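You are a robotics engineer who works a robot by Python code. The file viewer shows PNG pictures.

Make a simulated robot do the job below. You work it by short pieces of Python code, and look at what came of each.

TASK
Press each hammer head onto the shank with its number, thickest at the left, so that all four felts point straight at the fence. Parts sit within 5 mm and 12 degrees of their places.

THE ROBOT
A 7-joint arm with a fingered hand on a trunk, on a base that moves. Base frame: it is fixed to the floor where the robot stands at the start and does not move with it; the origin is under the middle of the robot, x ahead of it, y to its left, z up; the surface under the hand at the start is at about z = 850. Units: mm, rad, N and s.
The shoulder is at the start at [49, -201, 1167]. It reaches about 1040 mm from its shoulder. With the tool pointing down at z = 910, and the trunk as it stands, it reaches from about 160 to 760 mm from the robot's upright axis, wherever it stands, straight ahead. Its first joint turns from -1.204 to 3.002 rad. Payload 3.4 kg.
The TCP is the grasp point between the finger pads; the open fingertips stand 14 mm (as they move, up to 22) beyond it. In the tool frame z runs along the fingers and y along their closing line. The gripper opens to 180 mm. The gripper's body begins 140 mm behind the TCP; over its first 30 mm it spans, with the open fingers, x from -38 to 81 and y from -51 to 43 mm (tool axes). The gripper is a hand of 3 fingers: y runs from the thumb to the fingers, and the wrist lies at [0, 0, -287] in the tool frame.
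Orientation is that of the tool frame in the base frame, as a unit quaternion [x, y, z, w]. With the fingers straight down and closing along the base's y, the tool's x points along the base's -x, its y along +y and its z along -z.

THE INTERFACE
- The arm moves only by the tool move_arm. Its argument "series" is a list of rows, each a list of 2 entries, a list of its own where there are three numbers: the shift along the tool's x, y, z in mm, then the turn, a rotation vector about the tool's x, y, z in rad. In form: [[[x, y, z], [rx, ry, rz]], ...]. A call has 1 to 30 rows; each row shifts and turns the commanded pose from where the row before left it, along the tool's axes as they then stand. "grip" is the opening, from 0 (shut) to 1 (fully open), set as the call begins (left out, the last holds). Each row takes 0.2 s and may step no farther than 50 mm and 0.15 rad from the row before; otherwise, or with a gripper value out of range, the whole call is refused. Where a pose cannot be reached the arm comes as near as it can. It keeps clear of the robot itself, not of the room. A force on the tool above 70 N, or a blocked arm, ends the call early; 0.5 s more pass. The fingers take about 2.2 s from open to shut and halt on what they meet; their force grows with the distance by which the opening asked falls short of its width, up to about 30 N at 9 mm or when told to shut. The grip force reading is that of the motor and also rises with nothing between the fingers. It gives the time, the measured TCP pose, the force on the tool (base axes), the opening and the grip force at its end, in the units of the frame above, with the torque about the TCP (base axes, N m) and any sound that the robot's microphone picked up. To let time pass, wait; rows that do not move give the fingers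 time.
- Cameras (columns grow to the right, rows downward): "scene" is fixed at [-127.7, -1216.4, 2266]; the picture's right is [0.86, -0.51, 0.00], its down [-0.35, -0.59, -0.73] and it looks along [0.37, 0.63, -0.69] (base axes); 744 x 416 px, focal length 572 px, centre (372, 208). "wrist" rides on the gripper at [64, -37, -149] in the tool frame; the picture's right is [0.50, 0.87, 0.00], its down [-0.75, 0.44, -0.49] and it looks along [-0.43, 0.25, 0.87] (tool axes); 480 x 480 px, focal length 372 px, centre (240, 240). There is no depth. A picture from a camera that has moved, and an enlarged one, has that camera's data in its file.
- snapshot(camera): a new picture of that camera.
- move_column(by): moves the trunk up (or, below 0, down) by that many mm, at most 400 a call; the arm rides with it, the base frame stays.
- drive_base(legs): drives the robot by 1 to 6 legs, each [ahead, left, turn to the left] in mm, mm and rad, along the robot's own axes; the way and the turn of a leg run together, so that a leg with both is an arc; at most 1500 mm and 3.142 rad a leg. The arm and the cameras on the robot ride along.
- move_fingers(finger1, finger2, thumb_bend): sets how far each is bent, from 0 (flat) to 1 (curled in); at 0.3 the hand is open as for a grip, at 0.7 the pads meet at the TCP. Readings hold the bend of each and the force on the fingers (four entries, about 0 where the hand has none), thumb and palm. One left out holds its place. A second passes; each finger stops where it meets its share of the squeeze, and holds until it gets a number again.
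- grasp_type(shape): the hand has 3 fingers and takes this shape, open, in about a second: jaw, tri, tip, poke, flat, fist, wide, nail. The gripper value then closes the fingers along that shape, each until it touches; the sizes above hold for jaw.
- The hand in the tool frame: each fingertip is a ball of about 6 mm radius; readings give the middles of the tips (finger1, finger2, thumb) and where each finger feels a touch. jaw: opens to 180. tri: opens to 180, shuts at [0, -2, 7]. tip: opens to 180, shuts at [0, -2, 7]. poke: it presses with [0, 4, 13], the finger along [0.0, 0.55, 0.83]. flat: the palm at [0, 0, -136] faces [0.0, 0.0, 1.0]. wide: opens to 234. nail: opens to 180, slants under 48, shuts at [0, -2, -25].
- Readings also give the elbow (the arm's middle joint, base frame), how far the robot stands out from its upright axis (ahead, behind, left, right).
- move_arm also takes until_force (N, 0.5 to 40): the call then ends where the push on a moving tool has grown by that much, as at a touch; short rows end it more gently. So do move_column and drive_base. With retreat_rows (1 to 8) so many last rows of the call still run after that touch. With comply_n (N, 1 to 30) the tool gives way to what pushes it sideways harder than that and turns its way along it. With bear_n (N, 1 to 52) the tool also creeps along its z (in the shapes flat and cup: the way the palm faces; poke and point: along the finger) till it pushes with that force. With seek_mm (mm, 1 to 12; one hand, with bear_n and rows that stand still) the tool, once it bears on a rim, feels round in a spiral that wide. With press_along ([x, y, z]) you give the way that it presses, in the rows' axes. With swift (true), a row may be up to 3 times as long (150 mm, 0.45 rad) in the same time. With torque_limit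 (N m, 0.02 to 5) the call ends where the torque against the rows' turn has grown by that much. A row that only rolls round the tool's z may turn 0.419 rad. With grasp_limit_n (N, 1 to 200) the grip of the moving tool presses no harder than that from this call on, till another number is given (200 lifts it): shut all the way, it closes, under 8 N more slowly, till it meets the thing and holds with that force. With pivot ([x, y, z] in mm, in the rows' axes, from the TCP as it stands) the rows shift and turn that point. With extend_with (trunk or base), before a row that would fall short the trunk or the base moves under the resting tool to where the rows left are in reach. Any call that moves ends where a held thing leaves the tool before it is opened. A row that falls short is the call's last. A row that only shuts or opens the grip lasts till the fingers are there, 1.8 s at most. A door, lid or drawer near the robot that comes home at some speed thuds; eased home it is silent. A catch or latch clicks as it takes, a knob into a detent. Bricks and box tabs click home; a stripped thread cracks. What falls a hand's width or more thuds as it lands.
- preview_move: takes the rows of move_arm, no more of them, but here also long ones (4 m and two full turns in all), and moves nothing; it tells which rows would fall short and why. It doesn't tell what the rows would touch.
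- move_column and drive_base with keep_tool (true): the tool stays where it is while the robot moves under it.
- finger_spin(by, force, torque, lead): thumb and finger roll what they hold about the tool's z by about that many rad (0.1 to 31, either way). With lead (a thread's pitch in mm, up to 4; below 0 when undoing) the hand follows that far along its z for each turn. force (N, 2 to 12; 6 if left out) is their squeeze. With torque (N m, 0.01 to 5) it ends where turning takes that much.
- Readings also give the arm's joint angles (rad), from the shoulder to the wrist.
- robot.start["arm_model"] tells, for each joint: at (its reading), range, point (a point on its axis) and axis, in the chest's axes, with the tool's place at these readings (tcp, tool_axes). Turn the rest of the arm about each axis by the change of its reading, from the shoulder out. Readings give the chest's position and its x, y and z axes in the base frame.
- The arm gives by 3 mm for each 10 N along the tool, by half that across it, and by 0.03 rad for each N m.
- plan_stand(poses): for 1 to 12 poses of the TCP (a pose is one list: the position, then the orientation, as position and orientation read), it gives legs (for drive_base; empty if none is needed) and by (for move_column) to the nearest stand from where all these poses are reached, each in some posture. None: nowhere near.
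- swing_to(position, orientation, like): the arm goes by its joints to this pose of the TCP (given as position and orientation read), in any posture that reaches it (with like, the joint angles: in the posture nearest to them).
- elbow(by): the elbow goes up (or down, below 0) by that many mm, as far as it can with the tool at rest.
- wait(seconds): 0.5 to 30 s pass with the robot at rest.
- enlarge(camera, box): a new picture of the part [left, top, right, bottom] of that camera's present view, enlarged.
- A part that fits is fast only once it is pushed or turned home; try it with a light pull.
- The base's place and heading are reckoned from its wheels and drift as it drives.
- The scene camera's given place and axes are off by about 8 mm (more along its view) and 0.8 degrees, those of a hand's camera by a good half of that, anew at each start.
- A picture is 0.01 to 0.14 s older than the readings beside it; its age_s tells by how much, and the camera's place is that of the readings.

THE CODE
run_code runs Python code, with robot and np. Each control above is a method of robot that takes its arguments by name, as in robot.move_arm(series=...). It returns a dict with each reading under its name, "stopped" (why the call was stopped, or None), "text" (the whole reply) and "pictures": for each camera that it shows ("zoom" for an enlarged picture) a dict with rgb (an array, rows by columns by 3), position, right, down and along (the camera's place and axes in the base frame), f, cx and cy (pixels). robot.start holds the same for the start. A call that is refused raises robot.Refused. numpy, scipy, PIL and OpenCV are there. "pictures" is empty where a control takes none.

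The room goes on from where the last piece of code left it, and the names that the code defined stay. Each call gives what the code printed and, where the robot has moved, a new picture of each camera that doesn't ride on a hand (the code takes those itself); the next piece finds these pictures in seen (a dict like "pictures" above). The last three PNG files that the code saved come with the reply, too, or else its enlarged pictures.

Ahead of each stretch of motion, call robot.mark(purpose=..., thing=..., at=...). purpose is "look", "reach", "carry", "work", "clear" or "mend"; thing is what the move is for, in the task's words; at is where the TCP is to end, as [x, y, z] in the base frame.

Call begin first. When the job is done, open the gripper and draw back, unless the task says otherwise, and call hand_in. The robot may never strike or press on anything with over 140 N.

Request:
begin()

```text
The code runs in /workdir/runs/start0.
time: 0.0
position: [433.1, 96.9, 1150.5]
orientation: [0.0, 1.0, 0.001, 0.0]
contact_force: [-0.1, -1.2, -0.3]
torque: [-0.01, -0.01, 0.02]
opening: 179.8
grasp_force: 0.0
shape: jaw
bend: [0.3, 0.3, 0.3]
finger forces: [0.1, 0.0, 0.1, 0.0, 0.0, 0.0]
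fingertips: [[83.4, 48.1, 6.7], [-82.6, 47.8, 7.4], [-0.3, -96.1, 6.5]]
joint angles: [2.066, 0.175, -1.361, 1.454, -1.197, 1.876, 2.95]
elbow: [401.2, -240.2, 1321.0]
trunk travel left (down, up): [-275.0, 267.0]
robot x, y, heading: [-0.1, 2.5, -0.0]
stands out: [544.0, 256.0, 239.0, 312.0]
chest position: [32.7, -2.2, 1168.4]
chest axes: [[0.9951, 0.0002, -0.0994], [0.0, 1.0, 0.002], [0.0994, -0.0019, 0.995]]
at 0 s; pictures: scene
```

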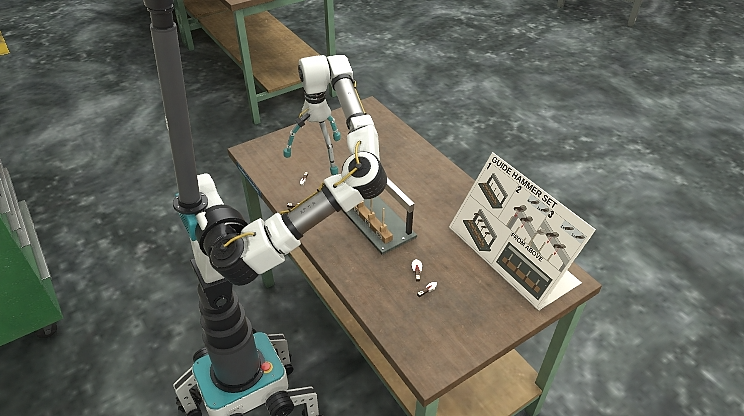

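```python
from PIL import Image
import json
print({k:(v if k not in ('pictures',) else list(v.keys())) for k,v in robot.start.items()})
def save(p,name):
    Image.fromarray(np.asarray(p['rgb']).astype(np.uint8)).save(name)
r=robot.enlarge(camera='scene',box=[440,140,610,320]); save(r['pictures']['zoom'],'guide.png')
r=robot.enlarge(camera='scene',box=[330,170,450,300]); save(r['pictures']['zoom'],'fix.png')
r=robot.snapshot(camera='wrist'); save(r['pictures']['wrist'],'w0.png')
w0=r['pictures']['wrist']
print({k:v for k,v in w0.items() if k!='rgb'})
```

```text
{'stopped': None, 'text': 'time: 0.0\nposition: [433.1, 96.9, 1150.5]\norientation: [0.0, 1.0, 0.001, 0.0]\ncontact_force: [-0.1, -1.2, -0.3]\ntorque: [-0.01, -0.01, 0.02]\nopening: 179.8\ngrasp_force: 0.0\nshape: jaw\nbend: [0.3, 0.3, 0.3]\nfinger forces: [0.1, 0.0, 0.1, 0.0, 0.0, 0.0]\nfingertips: [[83.4, 48.1, 6.7], [-82.6, 47.8, 7.4], [-0.3, -96.1, 6.5]]\njoint angles: [2.066, 0.175, -1.361, 1.454, -1.197, 1.876, 2.95]\nelbow: [401.2, -240.2, 1321.0]\ntrunk travel left (down, up): [-275.0, 267.0]\nrobot x, y, heading: [-0.1, 2.5, -0.0]\nstands out: [544.0, 256.0, 239.0, 312.0]\nchest position: [32.7, -2.2, 1168.4]\nchest axes: [[0.9951, 0.0002, -0.0994], [0.0, 1.0, 0.002], [0.0994, -0.0019, 0.995]]', 'time': 0.0, 'position': [433.1, 96.9, 1150.5], 'orientation': [0.0, 1.0, 0.001, 0.0], 'contact_force': [-0.1, -1.2, -0.3], 'torque': [-0.01, -0.01, 0.02], 'opening': 179.8, 'grasp_force': 0.0, 'shape': 'jaw', 'bend': [0.3, 0.3, 0.3], 'finger forces': [0.1, 0.0, 0.1, 0.0, 0.0, 0.0], 'fingertips': [[83.4, 48.1, 6.7], [-82.6, 47.8, 7.4], [-0.3, -96.1, 6.5]], 'joint angles': [2.066, 0.175, -1.361, 1.454, -1.197, 1.876, 2.95], 'elbow': [401.2, -240.2, 1321.0], 'trunk travel left (down, up)': [-275.0, 267.0], 'robot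 x, y, heading': [-0.1, 2.5, -0.0], 'stands out': [544.0, 256.0, 239.0, 312.0], 'chest position': [32.7, -2.2, 1168.4], 'chest axes': [[0.9951, 0.0002, -0.0994], [0.0, 1.0, 0.002], [0.0994, -0.0019, 0.995]], 'pictures': ['scene', 'wrist'], 'arm_model': {'at': [2.0656, 0.17471, -1.36083, 1.45403, -1.19799, 1.87675, 2.94996], 'range': [[-1.15192, 2.96706], [-0.40143, 2.56563], [-2.56563, 2.56563], [0.03491, 2.51327], [-2.86234, 2.86234], [-2.00713, 2.00713], [-3.00197, 3.00197]], 'point': [[15.7, -123.8, 0.5], [15.7, -198.7, 0.7], [115.5, -218.7, 55.1], [350.1, -234.3, 190.4], [394.6, -136.9, 240.3], [366.0, 102.0, 309.9], [371.6, 101.9, 255.1]], 'axis': [[-0.0002, -1.0, 0.0019], [0.4781, -0.0018, -0.8783], [0.8649, -0.173, 0.4711], [-0.4994, -0.2036, 0.8421], [0.1501, 0.937, 0.3156], [-0.9766, 0.1903, -0.1006], [0.1019, -0.0028, -0.9948]], 'slides': [False, False, False, False, False, False, False], 'tcp': [395.3, 101.2, 24.1], 'tool_axes': [[-0.9948, -0.0001, -0.1019], [0.0002, 1.0, -0.0028], [0.1019, -0.0028, -0.9948]]}}
{'position': array([ 368.8,   59.5, 1300.4]), 'right': array([-0.4997,  0.8662,  0.0012]), 'down': array([0.7544, 0.4345, 0.4919]), 'along': array([ 0.4256,  0.2467, -0.8707]), 'f': 372.5, 'cx': 240.0, 'cy': 240.0, 'age_s': 0.02}
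at 0 s; pictures: guide.png, fix.png, w0.png
```

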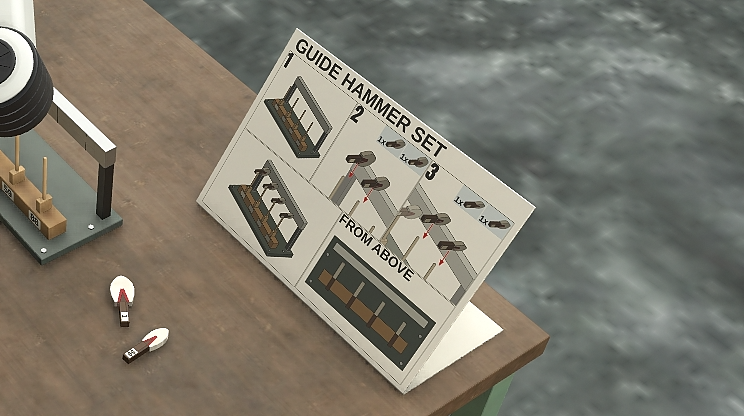

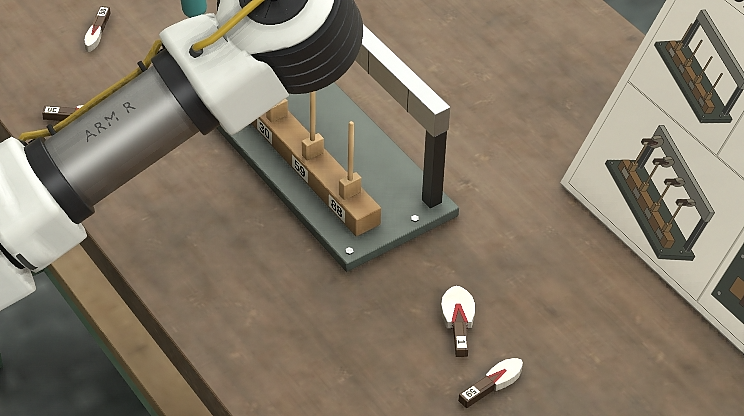

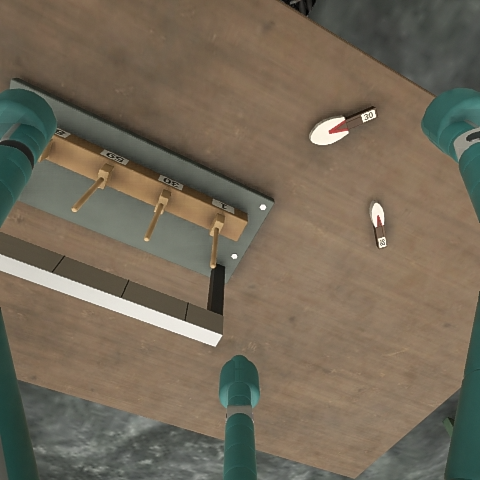

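```python
r=robot.enlarge(camera='scene',box=[490,170,600,260]); save(r['pictures']['zoom'],'g1.png')
r=robot.enlarge(camera='scene',box=[450,200,570,310]); save(r['pictures']['zoom'],'g2.png')
r=robot.enlarge(camera='scene',box=[395,250,455,305]); save(r['pictures']['zoom'],'h1.png')
z_h1=r['pictures']['zoom']
print({k:v for k,v in z_h1.items() if k!='rgb'}, z_h1['rgb'].shape)
```

```text
{'position': array([ -127.7, -1216.4,  2266. ]), 'right': array([ 0.861 , -0.5085,  0.    ]), 'down': array([-0.3483, -0.5898, -0.7285]), 'along': array([ 0.3705,  0.6273, -0.685 ]), 'f': 4322.4, 'cx': -28.9, 'cy': -317.7, 'age_s': 0.024} (416, 744, 3)
at 0 s; pictures: g1.png, g2.png, h1.png
```

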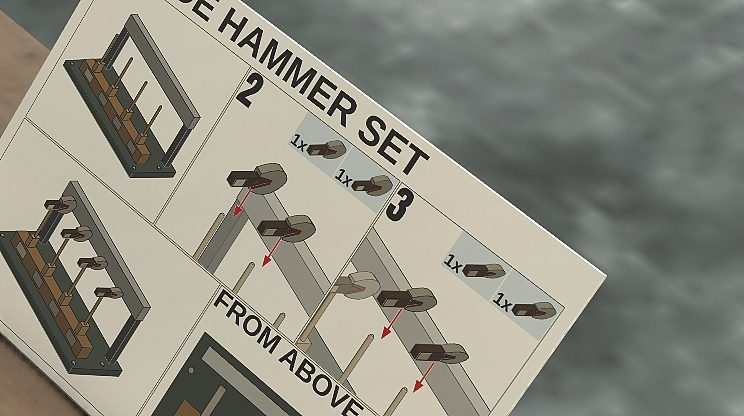

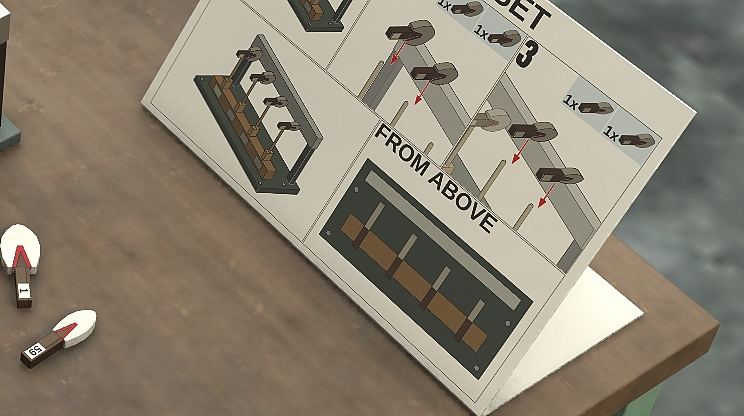

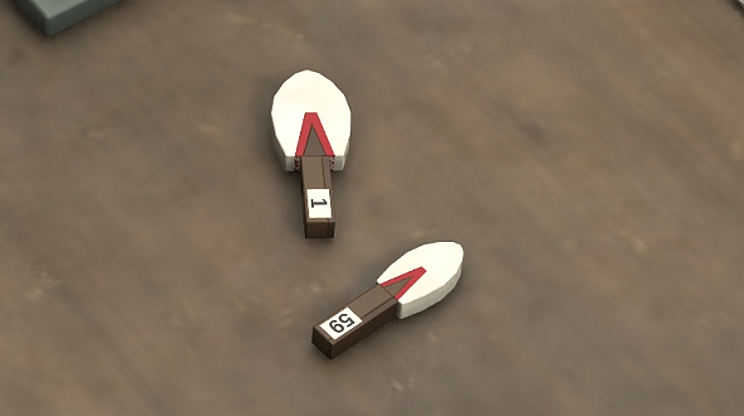

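```python
r=robot.enlarge(camera='wrist',box=[300,85,390,175]); save(r['pictures']['zoom'],'a.png'); z30=r['pictures']['zoom']
r=robot.enlarge(camera='wrist',box=[340,185,420,265]); save(r['pictures']['zoom'],'b.png'); z88=r['pictures']['zoom']
r=robot.enlarge(camera='wrist',box=[40,120,280,360]); save(r['pictures']['zoom'],'c.png'); zfix=r['pictures']['zoom']
for z in (z30,z88,zfix): print({k:v for k,v in z.items() if k!='rgb'}, z['rgb'].shape)
```

```text
{'position': array([ 368.8,   59.5, 1300.4]), 'right': array([-0.4997,  0.8662,  0.0012]), 'down': array([0.7544, 0.4345, 0.4919]), 'along': array([ 0.4256,  0.2467, -0.8707]), 'f': 1986.7, 'cx': -320.0, 'cy': 826.7, 'age_s': 0.02} (480, 480, 3)
{'position': array([ 368.8,   59.5, 1300.4]), 'right': array([-0.4997,  0.8662,  0.0012]), 'down': array([0.7544, 0.4345, 0.4919]), 'along': array([ 0.4256,  0.2467, -0.8707]), 'f': 2235.1, 'cx': -600.0, 'cy': 330.0, 'age_s': 0.02} (480, 480, 3)
{'position': array([ 368.8,   59.5, 1300.4]), 'right': array([-0.4997,  0.8662,  0.0012]), 'down': array([0.7544, 0.4345, 0.4919]), 'along': array([ 0.4256,  0.2467, -0.8707]), 'f': 745.0, 'cx': 400.0, 'cy': 240.0, 'age_s': 0.02} (480, 480, 3)
at 0 s; pictures: a.png, b.png, c.png
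```

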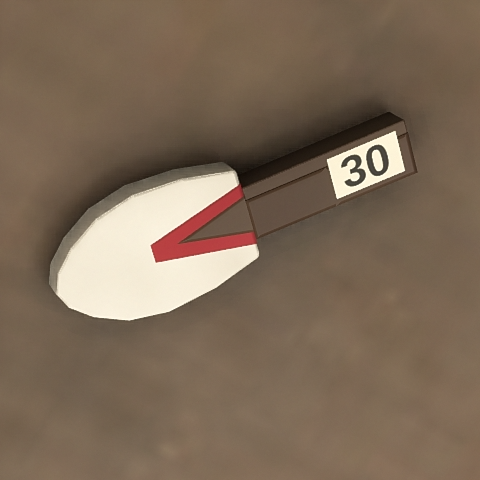

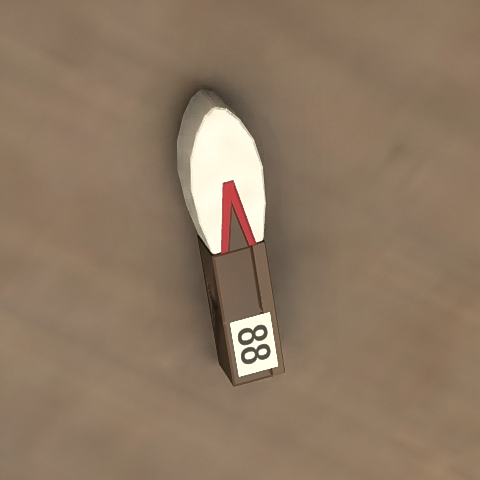

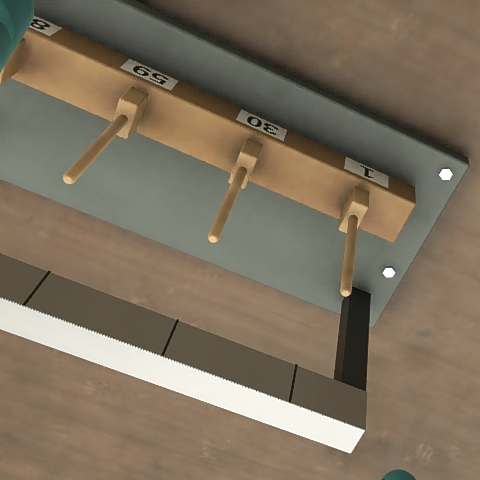

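```python
r=robot.enlarge(camera='scene',box=[260,70,380,190]); save(r['pictures']['zoom'],'a.png'); zh=r['pictures']['zoom']
r=robot.enlarge(camera='scene',box=[260,160,350,220]); save(r['pictures']['zoom'],'b.png'); zs2=r['pictures']['zoom']
r=robot.enlarge(camera='wrist',box=[170,340,310,480]); save(r['pictures']['zoom'],'c.png'); zf2=r['pictures']['zoom']
for z in (zh,zs2,zf2): print({k:v for k,v in z.items() if k!='rgb'}, z['rgb'].shape)
def ray(p,u,v):
    d=np.array(p['along'])+np.array(p['right'])*(u-p['cx'])/p['f']+np.array(p['down'])*(v-p['cy'])/p['f']
    return np.array(p['position'],float), d/np.linalg.norm(d)
def onz(p,u,v,z):
    o,d=ray(p,u,v); return o+d*(z-o[2])/d[2]
def proj(p,X):
    X=np.asarray(X,float)-np.array(p['position'])
    z=X@np.array(p['along'])
    return np.stack([p['cx']+p['f']*(X@np.array(p['right']))/z, p['cy']+p['f']*(X@np.array(p['down']))/z],-1)
np.set_printoptions(precision=2,suppress=True)
print('30',[onz(z30,*q,860) for q in [(57,290),(411,150),(250,212)]])
print('88',[onz(z88,*q,860) for q in [(218,108),(259,379),(238,247)]])
print('1',[onz(z_h1,*q,860) for q in [(307,71),(320,221),(315,156)]])
print('59',[onz(z_h1,*q,860) for q in [(459,244),(322,335),(388,290)]])
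for z in (930,950,970): print(z,[onz(zfix,*q,z) for q in [(345,292),(213,238),(68,178)]])
print('screws',[onz(zfix,*q,860) for q in [(446,174),(389,272)]])
```

```text
{'position': array([ -127.7, -1216.4,  2266. ]), 'right': array([ 0.861 , -0.5085,  0.    ]), 'down': array([-0.3483, -0.5898, -0.7285]), 'along': array([ 0.3705,  0.6273, -0.685 ]), 'f': 1981.1, 'cx': 552.3, 'cy': 478.4, 'age_s': 0.024} (416, 744, 3)
{'position': array([ -127.7, -1216.4,  2266. ]), 'right': array([ 0.861 , -0.5085,  0.    ]), 'down': array([-0.3483, -0.5898, -0.7285]), 'along': array([ 0.3705,  0.6273, -0.685 ]), 'f': 3962.2, 'cx': 836.5, 'cy': 332.8, 'age_s': 0.024} (416, 744, 3)
{'position': array([ 368.8,   59.5, 1300.4]), 'right': array([-0.4997,  0.8662,  0.0012]), 'down': array([0.7544, 0.4345, 0.4919]), 'along': array([ 0.4256,  0.2467, -0.8707]), 'f': 1277.2, 'cx': 240.0, 'cy': -342.9, 'age_s': 0.02} (480, 480, 3)
30 [array([424.53, 188.41, 860.  ]), array([362.34, 236.63, 860.  ]), array([389.82, 214.88, 860.  ])]
88 [array([449.2 , 308.93, 860.  ]), array([496.95, 361.38, 860.  ]), array([473.  , 334.75, 860.  ])]
1 [array([ 633.06, -214.62,  860.  ]), array([ 591.06, -287.13,  860.  ]), array([ 609.15, -256.43,  860.  ])]
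59 [array([ 634.07, -326.9 ,  860.  ]), array([ 558.14, -337.51,  860.  ]), array([ 594.7 , -331.95,  860.  ])]
930 [array([596.92, 153.86, 930.  ]), array([601.91,  71.44, 930.  ]), array([606.55, -11.75, 930.  ])]
950 [array([584.6 , 148.76, 950.  ]), array([589.33,  70.79, 950.  ]), array([593.71,  -7.91, 950.  ])]
970 [array([572.28, 143.67, 970.  ]), array([576.74,  70.15, 970.  ]), array([580.88,  -4.06, 970.  ])]
screws [array([526.77, 185.56, 860.  ]), array([610.04, 190.43, 860.  ])]
at 0 s; pictures: a.png, b.png, c.png
```

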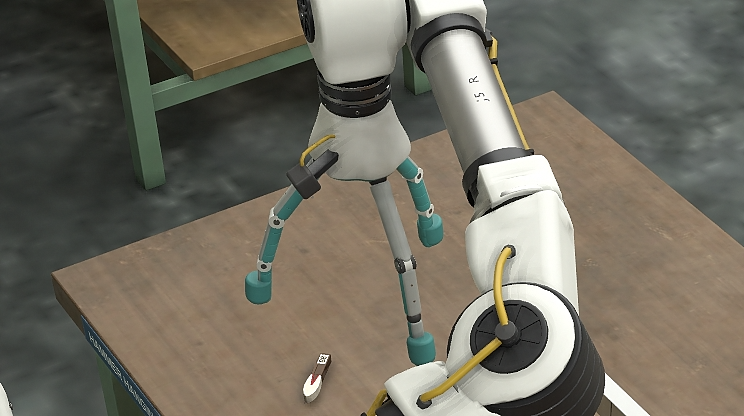

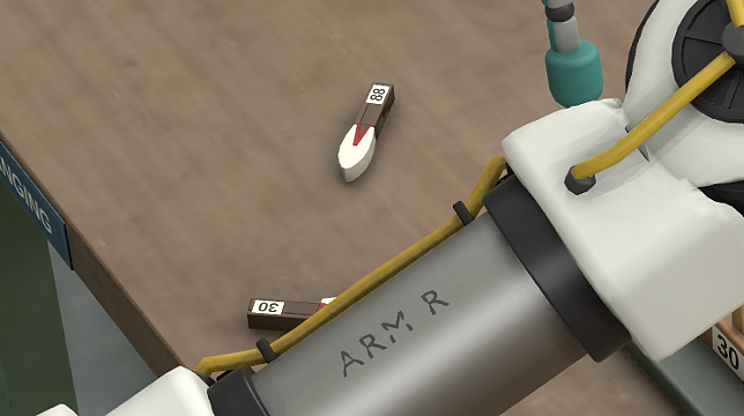

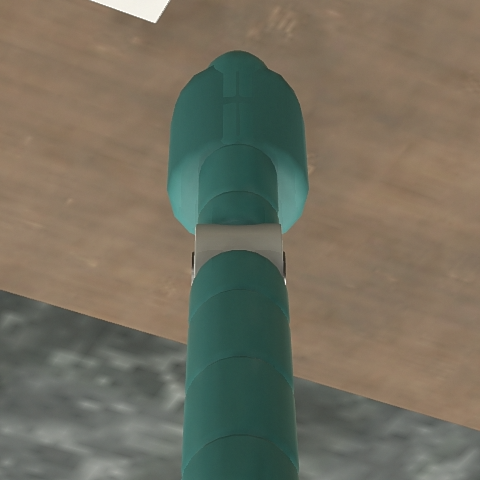

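```python
import cv2
from scipy.spatial.transform import Rotation as Rot
def rectify(p,c,a,z,sr=(-50,50),tr=(-25,25),k=9,grid=True):
    a=np.array([a[0],a[1],0.]);a/=np.linalg.norm(a); b=np.array([-a[1],a[0],0])
    S,T=np.meshgrid(np.arange(sr[0],sr[1],1/k),np.arange(tr[1],tr[0],-1/k))
    X=np.array([c[0],c[1],z])+S[...,None]*a+T[...,None]*b
    uv=proj(p,X).astype(np.float32)-0.5
    im=cv2.remap(np.asarray(p['rgb']).astype(np.uint8),uv[...,0],uv[...,1],cv2.INTER_CUBIC)
    im=(255*(im/255.)**0.7).astype(np.uint8)
    if grid:
        for s in range(int(np.ceil(sr[0]/10))*10,sr[1],10):
            for t in range(int(np.ceil(tr[0]/5))*5,tr[1],5):
                cv2.circle(im,(int((s-sr[0])*k),int((tr[1]-t)*k)),1,(0,0,255),-1)
            cv2.putText(im,str(s),(int((s-sr[0])*k)-8,12),0,0.4,(0,0,255),1)
    return im
H0={'30':(z30,[(57,290),(411,150),(250,212)]),'88':(z88,[(218,108),(259,379),(238,247)]),'1':(z_h1,[(307,71),(320,221),(315,156)]),'59':(z_h1,[(459,244),(322,335),(388,290)])}
ims={}
for k_,(p,q) in H0.items():
    P=[onz(p,*x,860) for x in q]
    ims[k_]=rectify(p,P[2],P[0]-P[1],860,sr=(-45,55),tr=(-22,22))
Image.fromarray(np.vstack([ims['1'],ims['30']])).save('a.png')
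Image.fromarray(np.vstack([ims['59'],ims['88']])).save('b.png')
r=robot.enlarge(camera='scene',box=[350,195,420,255]); save(r['pictures']['zoom'],'c.png'); zs3=r['pictures']['zoom']
print({k:v for k,v in zs3.items() if k!='rgb'})
```

```text
{'position': array([ -127.7, -1216.4,  2266. ]), 'right': array([ 0.86, -0.51,  0.  ]), 'down': array([-0.35, -0.59, -0.73]), 'along': array([ 0.37,  0.63, -0.69]), 'f': 3962.2, 'cx': 281.9, 'cy': 90.1, 'age_s': 0.024}
at 0 s; pictures: a.png, b.png, c.png
```

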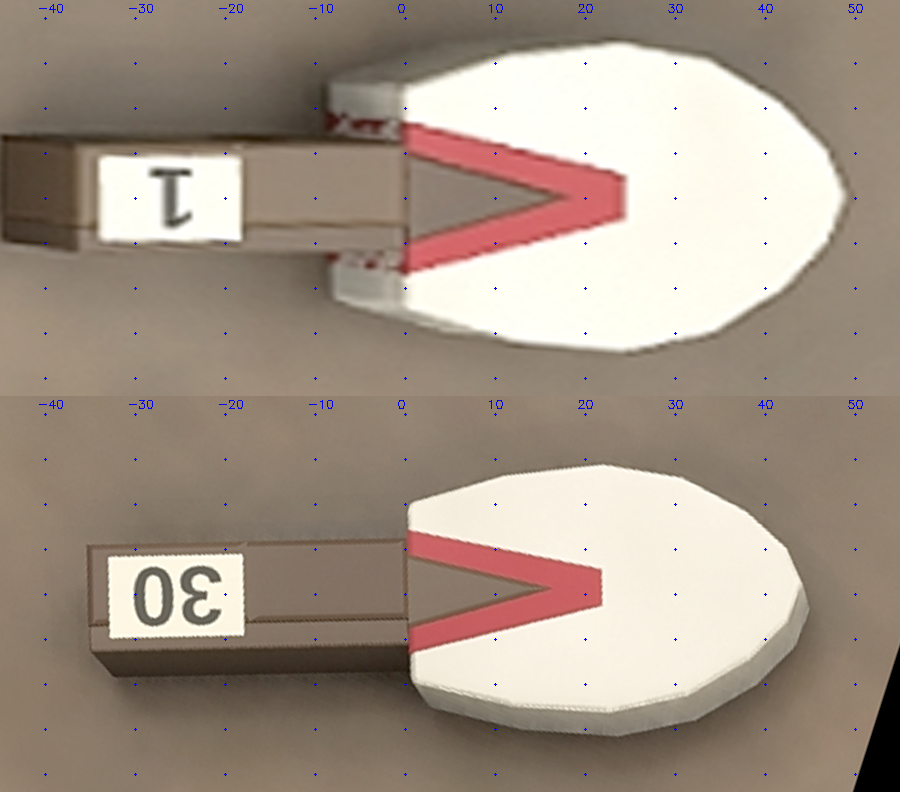

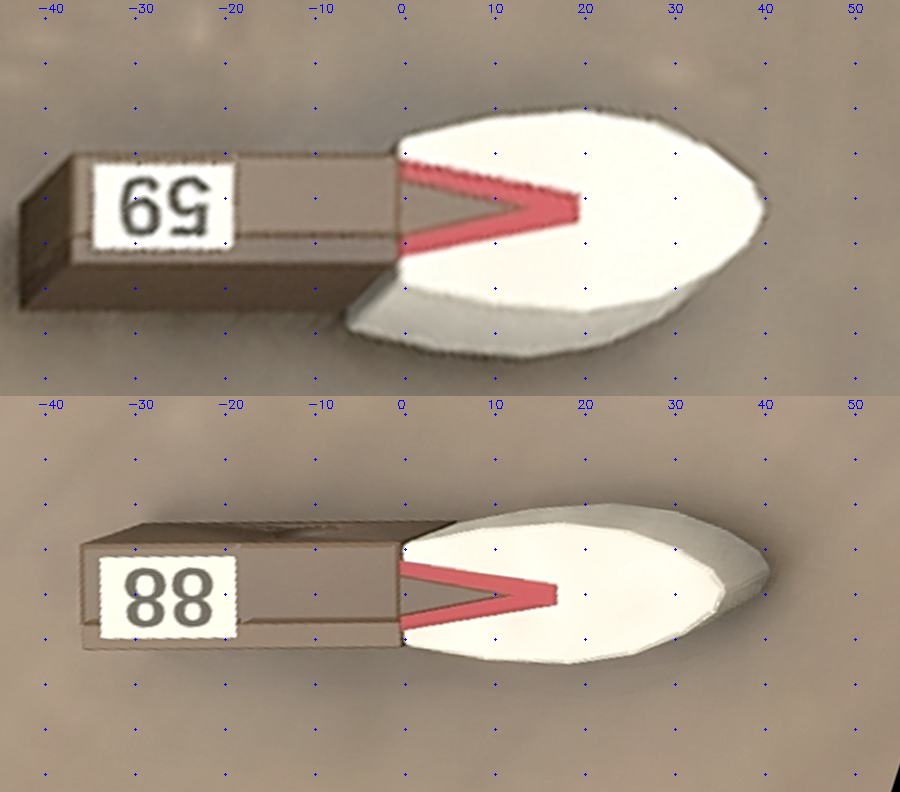

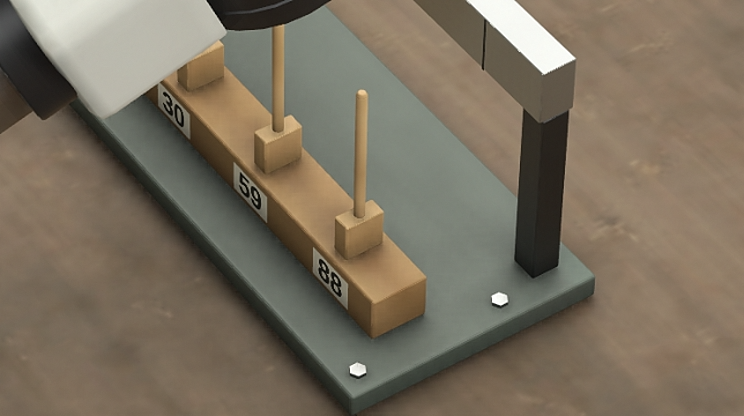

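```python
from scipy.optimize import least_squares
AM=robot.start['arm_model']
q0=np.array(AM['at']); QR=np.array(AM['range']); JP=np.array(AM['point']); JA=np.array(AM['axis']); JA=JA/np.linalg.norm(JA,axis=1)[:,None]
T0p=np.array(AM['tcp']); T0R=np.array(AM['tool_axes']).T
Cp=np.array(robot.start['chest position']); CR=np.array(robot.start['chest axes']).T
def fk(q,Cp_=None,CR_=None):
    Cp_=Cp if Cp_ is None else Cp_; CR_=CR if CR_ is None else CR_
    R=np.eye(3); t=np.zeros(3); pts=[]
    for i in range(7):
        pts.append(Cp_+CR_@(R@JP[i]+t))
        Ri=Rot.from_rotvec(JA[i]*(q[i]-q0[i])).as_matrix()
        t=R@(JP[i]-Ri@JP[i])+t; R=R@Ri
    return Cp_+CR_@(R@T0p+t), CR_@R@T0R, np.array(pts)
print(fk(q0))
def Rdown(th):  # tool pointing down, yaw th (deg) from the start pose
    return Rot.from_euler('z',th,degrees=True).as_matrix()@np.array([[-1,0,0],[0,1,0],[0,0,-1.]])
def ik(p,R,qi,qref=None,w=2.0):
    qref=qi if qref is None else qref
    def f(q):
        pp,RR,_=fk(q)
        return np.r_[pp-p,300*Rot.from_matrix(RR@R.T).as_rotvec(),w*(q-qref)]
    s=least_squares(f,np.clip(qi,QR[:,0]+1e-3,QR[:,1]-1e-3),bounds=(QR[:,0],QR[:,1]))
    return s.x,np.linalg.norm(s.fun[:6])
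# fixture from both cameras
def tri(obs):
    A=np.zeros((3,3));b=np.zeros(3)
    for p,u,v in obs:
        o,d=ray(p,u,v); M=np.eye(3)-np.outer(d,d); A+=M;b+=M@o
    X=np.linalg.solve(A,b)
    return X,[np.linalg.norm(np.cross(X-ray(p,u,v)[0],ray(p,u,v)[1])) for p,u,v in obs]
s1=onz(zs3,357,369,862); s2=onz(zs3,499,299,862); print('screws R',s1,s2)
for z in (895,900,905,910): 
    B=onz(zs3,360,215,z); 
    for zt in np.arange(930,1000,0.5):
        if proj(zs3,[B[0],B[1],zt])[1]<93: print(z,B,zt,proj(zs3,[B[0],B[1],zt]));break
# wrist: shank base and top on one vertical
for z in (895,900,905,910):
    B=onz(zfix,124,118,z)
    zt=min(np.arange(930,1000,0.5),key=lambda zt:np.linalg.norm(proj(zfix,[B[0],B[1],zt])-[68,178]))
    print('w59',z,B,zt,proj(zfix,[B[0],B[1],zt]))
print('rail end',onz(zs3,372,338,860),onz(zs3,425,313,860),'post',onz(zs3,534,277,860),onz(zs3,514,258,860))
```

```text
(array([ 428.46,   99.03, 1153.29]), array([[-1., -0.,  0.],
       [-0.,  1., -0.],
       [-0., -0., -1.]]), array([[  48.37, -126.  , 1167.09],
       [  48.39, -200.9 , 1167.14],
       [ 153.11, -220.98, 1211.31],
       [ 400.01, -236.79, 1322.58],
       [ 449.25, -139.48, 1368.  ],
       [ 427.71,   99.28, 1440.57],
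       [ 427.84,   99.29, 1385.49]]))
screws R [ 563.17 -117.76  862.  ] [ 647.29 -113.36  862.  ]
895 [601.39 -57.02 895.  ] 977.0 [362.4   92.83]
900 [598.73 -61.25 900.  ] 982.0 [362.41  92.37]
905 [596.07 -65.48 905.  ] 986.5 [362.41  92.68]
910 [593.41 -69.71 910.  ] 991.0 [362.4   92.99]
w59 895 [576.33  -2.42 895.  ] 977.5 [ 68.26 178.63]
w59 900 [573.77  -1.65 900.  ] 981.0 [ 68.65 178.2 ]
w59 905 [571.21  -0.89 905.  ] 985.0 [ 68.64 178.21]
w59 910 [568.65  -0.13 910.  ] 989.0 [ 68.63 178.22]
rail end [ 581.07 -102.43  860.  ] [ 612.12 -101.34  860.  ] post [ 671.4  -107.95  860.  ] [670.05 -91.95 860.  ]
at 0 s; pictures: none, as the robot has not moved
```

```python
from scipy.spatial.transform import Slerp
UF={'f2':150.,'th':-90.,'f1':30.}   # direction of each finger in the tool's xy plane
def R_grasp(a,n,under,delta=0):
    # tool z=-n ; the 'under' finger lies toward -h (h=a x n), turned by delta toward the felt
    a=np.array(a,float);n=np.array(n,float);h=np.cross(a,n)
    d=-h*np.cos(np.radians(delta))+a*np.sin(np.radians(delta)); z=-n; e=np.cross(z,d)
    ph=np.radians(UF[under]); x=d*np.cos(ph)-e*np.sin(ph); y=np.cross(z,x)
    return np.column_stack([x,y,z])
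def yawv(al): return np.array([np.cos(np.radians(al)),np.sin(np.radians(al)),0])
heads={'1':([589,-242],60),'30':([390,215],-38),'59':([575,-318],8),'88':([473,335],-132)}
shk={'1':[563,140,985],'30':[567,70,985],'59':[571,0,985],'88':[575,-70,985]}
def follow(q,p1,R1,n=12,w=2.0):
    p0,R0,_=fk(q); sl=Slerp([0,1],Rot.from_matrix([R0,R1])); em=0
    for t in np.linspace(0,1,n+1)[1:]:
        q,e=ik(p0+(np.array(p1)-p0)*t,sl(t).as_matrix(),q,w=w); em=max(em,e)
    return q,em
for under in UF:
    print('under',under)
    for k_ in ['1','30','59','88']:
        g=75; ap=yawv(g+3); n=np.cross([0,0,1],ap)
        Rp=R_grasp(ap,n,under); pp=np.array(shk[k_])+32*ap+[0,0,10]
        # place posture, nearest to the start without the last joint
        best=None
        for q7 in (-2,0,2):
            qi=q0.copy();qi[6]=q7;qi[5]=0.5
            q,e=ik(pp,Rp,qi,w=1.0)
            if best is None or e<best[1]-0.05: best=(q,e)
        c,al=heads[k_]; Rg=R_grasp(yawv(al),[0,0,1],under); pg=np.r_[np.array(c)+17*yawv(al)[:2],865]
        q2,e2=follow(best[0],pg+[0,0,150],Rg); q3,e3=follow(q2,pg,Rg,4)
        print(' ',k_,'place',best[0],round(best[1],1),'pick',q3,round(max(e2,e3),1),'turn',round(np.degrees(Rot.from_matrix(Rp@Rg.T).magnitude())))
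```

```text
under f2
  1 place [ 1.96 -0.4  -2.05  1.68 -2.53  2.01  1.22] 12.1 pick [ 1.73  0.83 -1.7   1.46 -1.52  1.49  0.11] 0.0 turn 91
  30 place [ 2.04 -0.36 -2.16  1.84 -2.44  2.01  1.4 ] 0.0 pick [ 1.63 -0.05 -1.56  1.51 -1.61  1.58  2.74] 4.9 turn 136
  59 place [ 2.08 -0.26 -2.24  2.   -2.45  2.01  1.5 ] 0.0 pick [ 1.87  0.96 -1.91  1.44 -1.43  1.41  0.83] 0.0 turn 109
  88 place [ 2.11 -0.14 -2.33  2.15 -2.52  2.01  1.58] 0.0 pick [ 2.53 -0.4  -2.42  1.62 -2.86 -0.55  0.22] 145.5 turn 159
under th
  1 place [ 0.5  -0.25 -1.22  1.58 -1.24 -1.54  1.21] 0.0 pick [ 1.1  -0.4   0.61  1.3  -0.83 -2.01  0.05] 117.6 turn 91
  30 place [ 2.09 -0.4  -2.2   1.83 -2.37  1.96 -0.65] 0.0 pick [ 1.63 -0.05 -1.56  1.51 -1.61  1.58  0.64] 4.9 turn 136
  59 place [ 2.15 -0.33 -2.3   1.99 -2.36  1.94 -0.5 ] 0.0 pick [ 1.96  0.94 -2.06  1.44 -1.37  1.35 -1.27] 0.0 turn 109
  88 place [ 2.11 -0.14 -2.33  2.15 -2.52  2.01 -0.51] 0.0 pick [ 2.53 -0.4  -2.42  1.62 -2.86 -0.55 -1.87] 145.5 turn 159
under f1
  1 place [ 0.51 -0.24 -1.23  1.58 -1.23 -1.56 -0.88] 0.0 pick [ 1.1  -0.4   0.61  1.3  -0.83 -2.01 -2.04] 117.6 turn 91
  30 place [ 2.09 -0.4  -2.2   1.83 -2.37  1.96 -2.74] 0.0 pick [ 1.63 -0.05 -1.56  1.51 -1.61  1.58 -1.45] 5.0 turn 136
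  59 place [ 2.21 -0.4  -2.34  1.98 -2.28  1.86 -2.52] 0.0 pick [ 1.92  0.96 -1.97  1.65 -1.57  1.37 -3.  ] 74.6 turn 109
  88 place [ 2.28 -0.4  -2.49  2.12 -2.28  1.79 -2.34] 0.0 pick [ 2.97 -0.4  -2.14  1.89 -2.86 -0.49 -3.  ] 286.6 turn 159
at 0 s; pictures: none, as the robot has not moved
```

```python
def Rq(q): return Rot.from_quat(q).as_matrix()
def rows_between(p0,R0,poses):
    rows=[]
    for p,R in poses:
        p=np.array(p,float)
        rows.append([list(map(float,R0.T@(p-p0))),list(map(float,Rot.from_matrix(R0.T@R).as_rotvec()))]); p0,R0=p,R
    return rows
p_s=np.array(robot.start['position']); R_s=Rq(robot.start['orientation'])
def cyc(k_,under,g,off):
    off=np.array(off,float)
    ap=yawv(g+3); n=np.cross([0,0,1],ap)
    Rp=R_grasp(ap,n,under); pp=np.array(shk[k_])+32*ap+[0,0,10]
    c,al=heads[k_]; Rg=R_grasp(yawv(al),[0,0,1],under); pg=np.r_[np.array(c)+17*yawv(al)[:2],865]
    Rv=R_grasp(ap,[0,0,1],under)
    return [(pg+[0,0,190]-off,Rg),(pg-off,Rg),(pg+[0,0,190]-off,Rg),(pp+[0,0,50]-off,Rp),(pp-off,Rp),(pp+[-40,0,30]-off,Rp),(pp+[0,0,70]-off,Rv)]
r=robot.preview_move(series=rows_between(p_s,R_s,cyc('1','f1',90,[0,0,0])))
print(r['text']); print([k for k in r])
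r=robot.preview_move(series=rows_between(p_s,R_s,cyc('1','f1',90,[0,200,-100])))
print(r['text'])
sc=robot.start['pictures']['scene']
print('legs',onz(sc,268,288,0),'table corners',onz(sc,228,150,850),onz(sc,424,400,850),onz(sc,601,285,850),onz(sc,372,96,850))
print('edge',onz(w0,300,13,850),onz(w0,425,91,850))
print('base',onz(sc,283,340,200),onz(sc,316,395,200),onz(sc,178,385,200))
```

```text
would fall short: row 4, 5, 6, 7 (row 4: joint 5, 6, 7 at its end (1 is at the shoulder); short by 22.0 mm and 0.087 rad; another posture of the arm reaches the last pose; with extend_with the robot looks for a place from which the rows are in reach)
fingertips at the last pose, as now bent (base frame): [[464.0, 168.0, 1060.0], [603.0, 258.0, 1060.0], [612.0, 92.0, 1060.0]]
['stopped', 'text', 'would fall short', 'fingertips at the last pose, as now bent (base frame)', 'pictures']
would fall short: row 5, 6, 7 (row 5: joint 4, 5, 7 at its end (1 is at the shoulder); short by 14.0 mm and 0.017 rad; another posture of the arm reaches the last pose; with extend_with the robot looks for a place from which the rows are in reach)
fingertips at the last pose, as now bent (base frame): [[464.0, -32.0, 1160.0], [603.0, 58.0, 1160.0], [612.0, -108.0, 1160.0]]
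legs [347.57 618.55   0.  ] table corners [310.04 672.82 850.  ] [ 377.67 -633.27  850.  ] [1081.13 -594.28  850.  ] [1018.09  723.6   850.  ]
edge [324.69 106.24 850.  ] [316.31 271.89 850.  ]
base [249.95 164.37 200.  ] [ 257.51 -133.16  200.  ] [-194.96  183.99  200.  ]
at 0 s; pictures: scene
```

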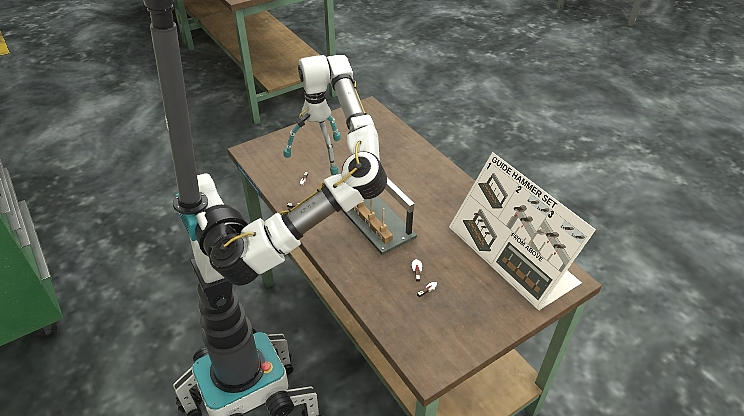

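```python
import time
def fkJ(q):
    R=np.eye(3); t=np.zeros(3); pts=np.zeros((7,3)); ax=np.zeros((7,3))
    for i in range(7):
        pts[i]=R@JP[i]+t; ax[i]=R@JA[i]
        k=JA[i]; th=q[i]-q0[i]; K=np.array([[0,-k[2],k[1]],[k[2],0,-k[0]],[-k[1],k[0],0]])
        Ri=np.eye(3)+np.sin(th)*K+(1-np.cos(th))*K@K
        t=R@(JP[i]-Ri@JP[i])+t; R=R@Ri
    p=Cp+CR@(R@T0p+t); pts=Cp+pts@CR.T; ax=ax@CR.T
    J=np.vstack([np.cross(ax,p-pts).T,300*ax.T])
    return p,CR@R@T0R,pts,J
def ik2(p,R,q,it=40):
    q=q.copy()
    for _ in range(it):
        pp,RR,pts,J=fkJ(q); e=np.r_[p-pp,300*Rot.from_matrix(R@RR.T).as_rotvec()]
        if np.linalg.norm(e)<0.05: break
        dq=J.T@np.linalg.solve(J@J.T+25*np.eye(6),e); m=np.abs(dq).max()
        q+=dq*min(1,0.4/m)
    return q,np.linalg.norm(e),pts
def family(p,R,qi,n=45,step=0.12):
    q,e,pts=ik2(p,R,qi,80)
    if e>0.5: return []
    out=[(q,pts)]
    for sg in (1,-1):
        qq=q.copy(); prev=None
        for _ in range(n):
            v=np.linalg.svd(fkJ(qq)[3])[2][-1]
            v=v*sg*np.sign(v[2]) if prev is None else v*np.sign(v@prev)
            prev=v; qq,e,pts=ik2(p,R,qq+step*v,6)
            if e>0.5: break
            out.append((qq.copy(),pts)) if sg>0 else out.insert(0,(qq.copy(),pts))
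    return out
def margin(q,n=6): return np.minimum(q-QR[:,0],QR[:,1]-q)[:n].min()
for off in ([0,0,0],[-80,150,0],[-80,150,-120]):
  for g in (75,100,120):
    for k_ in ('1','88'):
        c=cyc(k_,'th',g,off); p,R=c[4]
        F=family(p,R,np.array([2.,0.1,-2,1.8,-2.3,1.5,-0.5]))
        res=[]
        for q,pts in F:
            for fl in (0,1):
                qq=q.copy()
                if fl: qq[4]+=np.pi;qq[5]*=-1;qq[6]+=np.pi
                qq=(qq+np.pi)%(2*np.pi)-np.pi
                res.append((margin(qq),qq,pts[3]+off))
        for sgn in (1,-1):
            rr=[x for x in res if x[1][5]*sgn>0 and x[2][2]>930]
            if rr:
                b=max(rr,key=lambda x:x[0]); print(off,g,k_,round(b[0],2),b[1],b[2].round())
```

```text
[0, 0, 0] 75 1 -0.02 [ 1.01 -0.11 -1.43  1.91  2.36  2.03 -2.  ] [ 352. -126.  941.]
[0, 0, 0] 75 1 -0.02 [ 1.01 -0.11 -1.43  1.91 -0.78 -2.03  1.15] [ 352. -126.  941.]
[0, 0, 0] 75 88 0.1 [ 2.19 -0.26 -2.41  2.13 -2.39  1.91 -0.37] [ 377.  -80. 1331.]
[0, 0, 0] 75 88 0.1 [ 2.19 -0.26 -2.41  2.13  0.75 -1.91  2.77] [ 377.  -80. 1331.]
[0, 0, 0] 100 1 0.27 [ 1.02  0.2  -1.41  2.23  2.59  1.65 -1.95] [ 357. -246.  939.]
[0, 0, 0] 100 1 0.29 [ 1.09  0.2  -1.46  2.23 -0.52 -1.69  1.25] [ 371. -245.  960.]
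[0, 0, 0] 100 88 -0.01 [ 1.82  0.58 -2.15  2.53  2.86  1.74 -1.18] [ 384. -389. 1200.]
[0, 0, 0] 100 88 0.04 [ 2.14  0.1  -2.51  2.47  0.01 -1.9   2.54] [ 403. -221. 1318.]
[0, 0, 0] 120 1 0.06 [ 1.19  0.48 -1.49  2.34  2.8   1.24 -1.77] [ 367. -349. 1006.]
[0, 0, 0] 120 1 0.23 [ 2.14 -0.14 -2.33  2.29 -0.02 -1.67  2.49] [ 395. -125. 1320.]
[0, 0, 0] 120 88 0.0 [ 0.89  1.14 -1.13  2.51  2.83  0.71 -1.69] [ 192. -538. 1046.]
[0, 0, 0] 120 88 0.09 [ 0.28  0.92 -0.42  2.42  0.17 -0.51  0.76] [ 122. -498.  932.]
[-80, 150, 0] 75 1 0.2 [ 1.    0.29 -1.26  2.11  2.51  1.81 -1.96] [ 271. -131.  941.]
[-80, 150, 0] 75 1 0.2 [ 1.    0.29 -1.26  2.11 -0.63 -1.81  1.18] [ 271. -131.  941.]
[-80, 150, 0] 75 88 0.17 [ 0.66  0.77 -0.8   2.34  2.68  1.41 -1.98] [ 144. -303.  933.]
[-80, 150, 0] 75 88 0.23 [ 1.83  0.7  -2.1   2.28 -0.1  -1.78  1.98] [ 279. -278. 1201.]
[-80, 150, 0] 100 1 0.1 [ 0.84  0.6  -1.05  2.31  2.76  1.23 -2.  ] [ 205. -246.  933.]
[-80, 150, 0] 100 1 0.26 [ 1.99  0.26 -2.26  2.25 -0.05 -1.67  2.24] [ 333. -125. 1269.]
[-80, 150, 0] 100 88 0.13 [ 1.54  1.21 -1.79  2.38  2.72  0.99 -1.33] [ 131. -400. 1139.]
[-80, 150, 0] 100 88 0.21 [ 0.23  0.92 -0.24  2.3   0.02 -0.63  0.91] [  32. -353.  935.]
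[-80, 150, 0] 120 1 0.18 [ 1.87  0.71 -2.18  2.34  2.68  1.11 -1.07] [ 275. -282. 1213.]
[-80, 150, 0] 120 1 0.27 [ 0.65  0.78 -0.75  2.24  0.05 -0.6   0.88] [ 140. -307.  934.]
[-80, 150, 0] 120 88 0.49 [ 0.36  1.25 -0.45  2.02  0.67  0.02  0.56] [  32. -412. 1046.]
[-80, 150, 0] 120 88 0.46 [ 0.35  1.25 -0.43  2.05  0.5  -0.01  0.72] [  31. -412. 1046.]
[-80, 150, -120] 75 1 0.28 [ 2.39 -0.12 -2.22  1.96 -2.37  1.69 -0.75] [ 265.   20. 1284.]
[-80, 150, -120] 75 1 0.28 [ 2.39 -0.12 -2.22  1.96  0.78 -1.69  2.39] [ 265.   20. 1284.]
[-80, 150, -120] 75 88 0.1 [ 2.46  0.39 -2.47  2.3  -2.75  1.6  -0.76] [ 241. -177. 1290.]
[-80, 150, -120] 75 88 0.2 [ 2.39  0.51 -2.36  2.31  0.34 -1.64  2.24] [ 244. -218. 1259.]
[-80, 150, -120] 100 1 0.09 [ 2.6  -0.12 -2.48  2.29 -2.77  1.42 -0.38] [ 214.   14. 1338.]
[-80, 150, -120] 100 1 0.21 [ 2.45  0.14 -2.31  2.3   0.29 -1.48  2.45] [ 257.  -83. 1302.]
[-80, 150, -120] 100 88 -0.04 [ 0.76  1.18 -0.52  2.38 -2.9   0.84 -2.04] [  90. -400.  936.]
[-80, 150, -120] 100 88 0.14 [ 0.76  1.18 -0.52  2.38  0.24 -0.84  1.1 ] [  90. -400.  936.]
[-80, 150, -120] 120 1 -0.04 [ 2.55  0.27 -2.59  2.41  2.9   1.24 -0.47] [ 228. -136. 1320.]
[-80, 150, -120] 120 1 0.19 [ 1.19  0.89 -1.    2.32  0.24 -0.81  1.1 ] [ 209. -334.  942.]
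[-80, 150, -120] 120 88 0.46 [ 0.4   1.24 -0.27  2.05 -1.7   0.18  3.01] [  37. -412.  930.]
[-80, 150, -120] 120 88 0.46 [ 0.4   1.24 -0.27  2.05  1.44 -0.18 -0.13] [  37. -412.  930.]
at 0 s; pictures: none, as the robot has not moved
```

```python
KK=[np.array([[0,-k[2],k[1]],[k[2],0,-k[0]],[-k[1],k[0],0]]) for k in JA]
def fkB(Q):
    N=len(Q); R=np.tile(np.eye(3),(N,1,1)); t=np.zeros((N,3)); pts=np.zeros((N,7,3)); ax=np.zeros((N,7,3))
    for i in range(7):
        pts[:,i]=R@JP[i]+t; ax[:,i]=R@JA[i]; th=(Q[:,i]-q0[i])[:,None,None]
        Ri=np.eye(3)+np.sin(th)*KK[i]+(1-np.cos(th))*(KK[i]@KK[i])
        t=np.einsum('nij,nj->ni',R,JP[i]-Ri@JP[i])+t; R=R@Ri
    p=Cp+(R@T0p+t)@CR.T; pts=Cp+pts@CR.T; ax=ax@CR.T
    J=np.concatenate([np.cross(ax,p[:,None]-pts),300*ax],2).transpose(0,2,1)
    return p,CR@R@T0R,pts,J
rng=np.random.default_rng(0)
def ikB(p,R,N=120,Q=None,it=30):
    if Q is None: Q=rng.uniform(QR[:,0]*0.9+QR[:,1]*0.1,QR[:,1]*0.9+QR[:,0]*0.1,(N,7))
    for _ in range(it):
        pp,RR,pts,J=fkB(Q); e=np.c_[p-pp,300*Rot.from_matrix(R@RR.transpose(0,2,1)).as_rotvec()]
        dq=np.einsum('nji,nj->ni',J,np.linalg.solve(J@J.transpose(0,2,1)+100*np.eye(6),e[...,None])[...,0])
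        Q=Q+dq*np.minimum(1,0.6/np.abs(dq).max(1))[:,None]
        Q[:,6]=(Q[:,6]+np.pi)%(2*np.pi)-np.pi; Q[:,4]=(Q[:,4]+np.pi)%(2*np.pi)-np.pi
        Q[:,:4]=np.clip(Q[:,:4],QR[:4,0],QR[:4,1])
    ok=(np.linalg.norm(e,axis=1)<1)
    return Q[ok],pts[ok]
def marg(Q,n=6): return np.minimum(Q-QR[:,0],QR[:,1]-Q)[:,:n].min(1)
def sols(p,R,off,N=120):
    off=np.array(off,float); Q,pts=ikB(p-off,R,N); el=pts[:,3]
    ok=(marg(Q)>0)&((el[:,2]+off[2]>980)|(el[:,0]+off[0]<200))&((el[:,1]<-250)|(el[:,0]>250))
    return Q[ok],el[ok]+off
t0=time.time()
for dz in (0,130,250):
  for off in ([0,0],[0,150],[0,280],[-80,100],[-80,220],[-140,120]):
    o=off+[dz]; s=''
    for k_ in heads:
        p,R=cyc(k_,'th',90,[0,0,0])[1]; Q,_=sols(p,R,o,60); s+=' %.2f'%(marg(Q).max() if len(Q) else -1)
    s+=' |'
    for g in (70,90,110):
        for k_ in ('1','88'):
            p,R=cyc(k_,'th',g,[0,0,0])[4]; Q,_=sols(p,R,o,150); s+=' %.2f'%(marg(Q).max() if len(Q) else -1)
        s+=' ;'
    print(o,s)
print(time.time()-t0)
```

```text
[0, 0, 0]  0.63 0.39 0.49 0.06 | -1.00 0.15 ; 0.09 0.26 ; 0.40 0.18 ;
[0, 150, 0]  0.58 0.64 0.59 0.46 | -1.00 0.26 ; 0.34 0.14 ; 0.19 0.26 ;
[0, 280, 0]  0.57 0.45 0.55 0.67 | 0.34 0.20 ; 0.15 0.24 ; 0.16 0.46 ;
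[-80, 100, 0]  0.58 0.54 0.60 0.29 | 0.38 0.52 ; 0.59 0.34 ; 0.42 0.40 ;
[-80, 220, 0]  0.53 0.59 0.50 0.56 | 0.53 0.41 ; 0.39 0.36 ; 0.34 0.55 ;
[-140, 120, 0]  0.54 0.61 0.46 0.28 | 0.44 0.65 ; 0.68 0.49 ; 0.56 0.59 ;
[0, 0, 130]  0.70 0.39 0.67 0.03 | 0.20 0.61 ; 0.37 0.55 ; 0.71 0.49 ;
[0, 150, 130]  0.76 0.66 0.74 0.46 | 0.14 0.54 ; 0.61 0.46 ; 0.50 0.53 ;
[0, 280, 130]  0.73 0.50 0.74 0.62 | 0.61 0.51 ; 0.46 0.54 ; 0.47 0.70 ;
[-80, 100, 130]  0.71 0.59 0.71 0.27 | 0.42 0.76 ; 0.71 0.63 ; 0.72 0.68 ;
[-80, 220, 130]  0.73 0.58 0.72 0.56 | 0.64 0.69 ; 0.67 0.65 ; 0.64 0.78 ;
[-140, 120, 130]  0.71 0.60 0.64 0.24 | 0.47 0.83 ; 0.74 0.78 ; 0.85 0.85 ;
[0, 0, 250]  0.82 0.37 0.87 -1.00 | 0.20 0.63 ; 0.40 0.88 ; 0.70 0.83 ;
[0, 150, 250]  0.89 0.70 0.90 0.43 | 0.17 0.85 ; 0.80 0.80 ; 0.85 0.86 ;
[0, 280, 250]  0.81 0.70 0.90 0.69 | 0.73 0.85 ; 0.81 0.87 ; 0.80 0.96 ;
[-80, 100, 250]  0.86 0.59 0.86 0.20 | 0.43 0.78 ; 0.69 0.97 ; 0.89 1.00 ;
[-80, 220, 250]  0.86 0.64 0.32 0.51 | 0.65 0.97 ; 0.90 0.98 ; 0.97 1.03 ;
[-140, 120, 250]  0.47 0.58 -1.00 0.13 | 0.43 0.80 ; 0.68 1.06 ; 0.88 1.13 ;
17.690818309783936
at 0 s; pictures: none, as the robot has not moved
```

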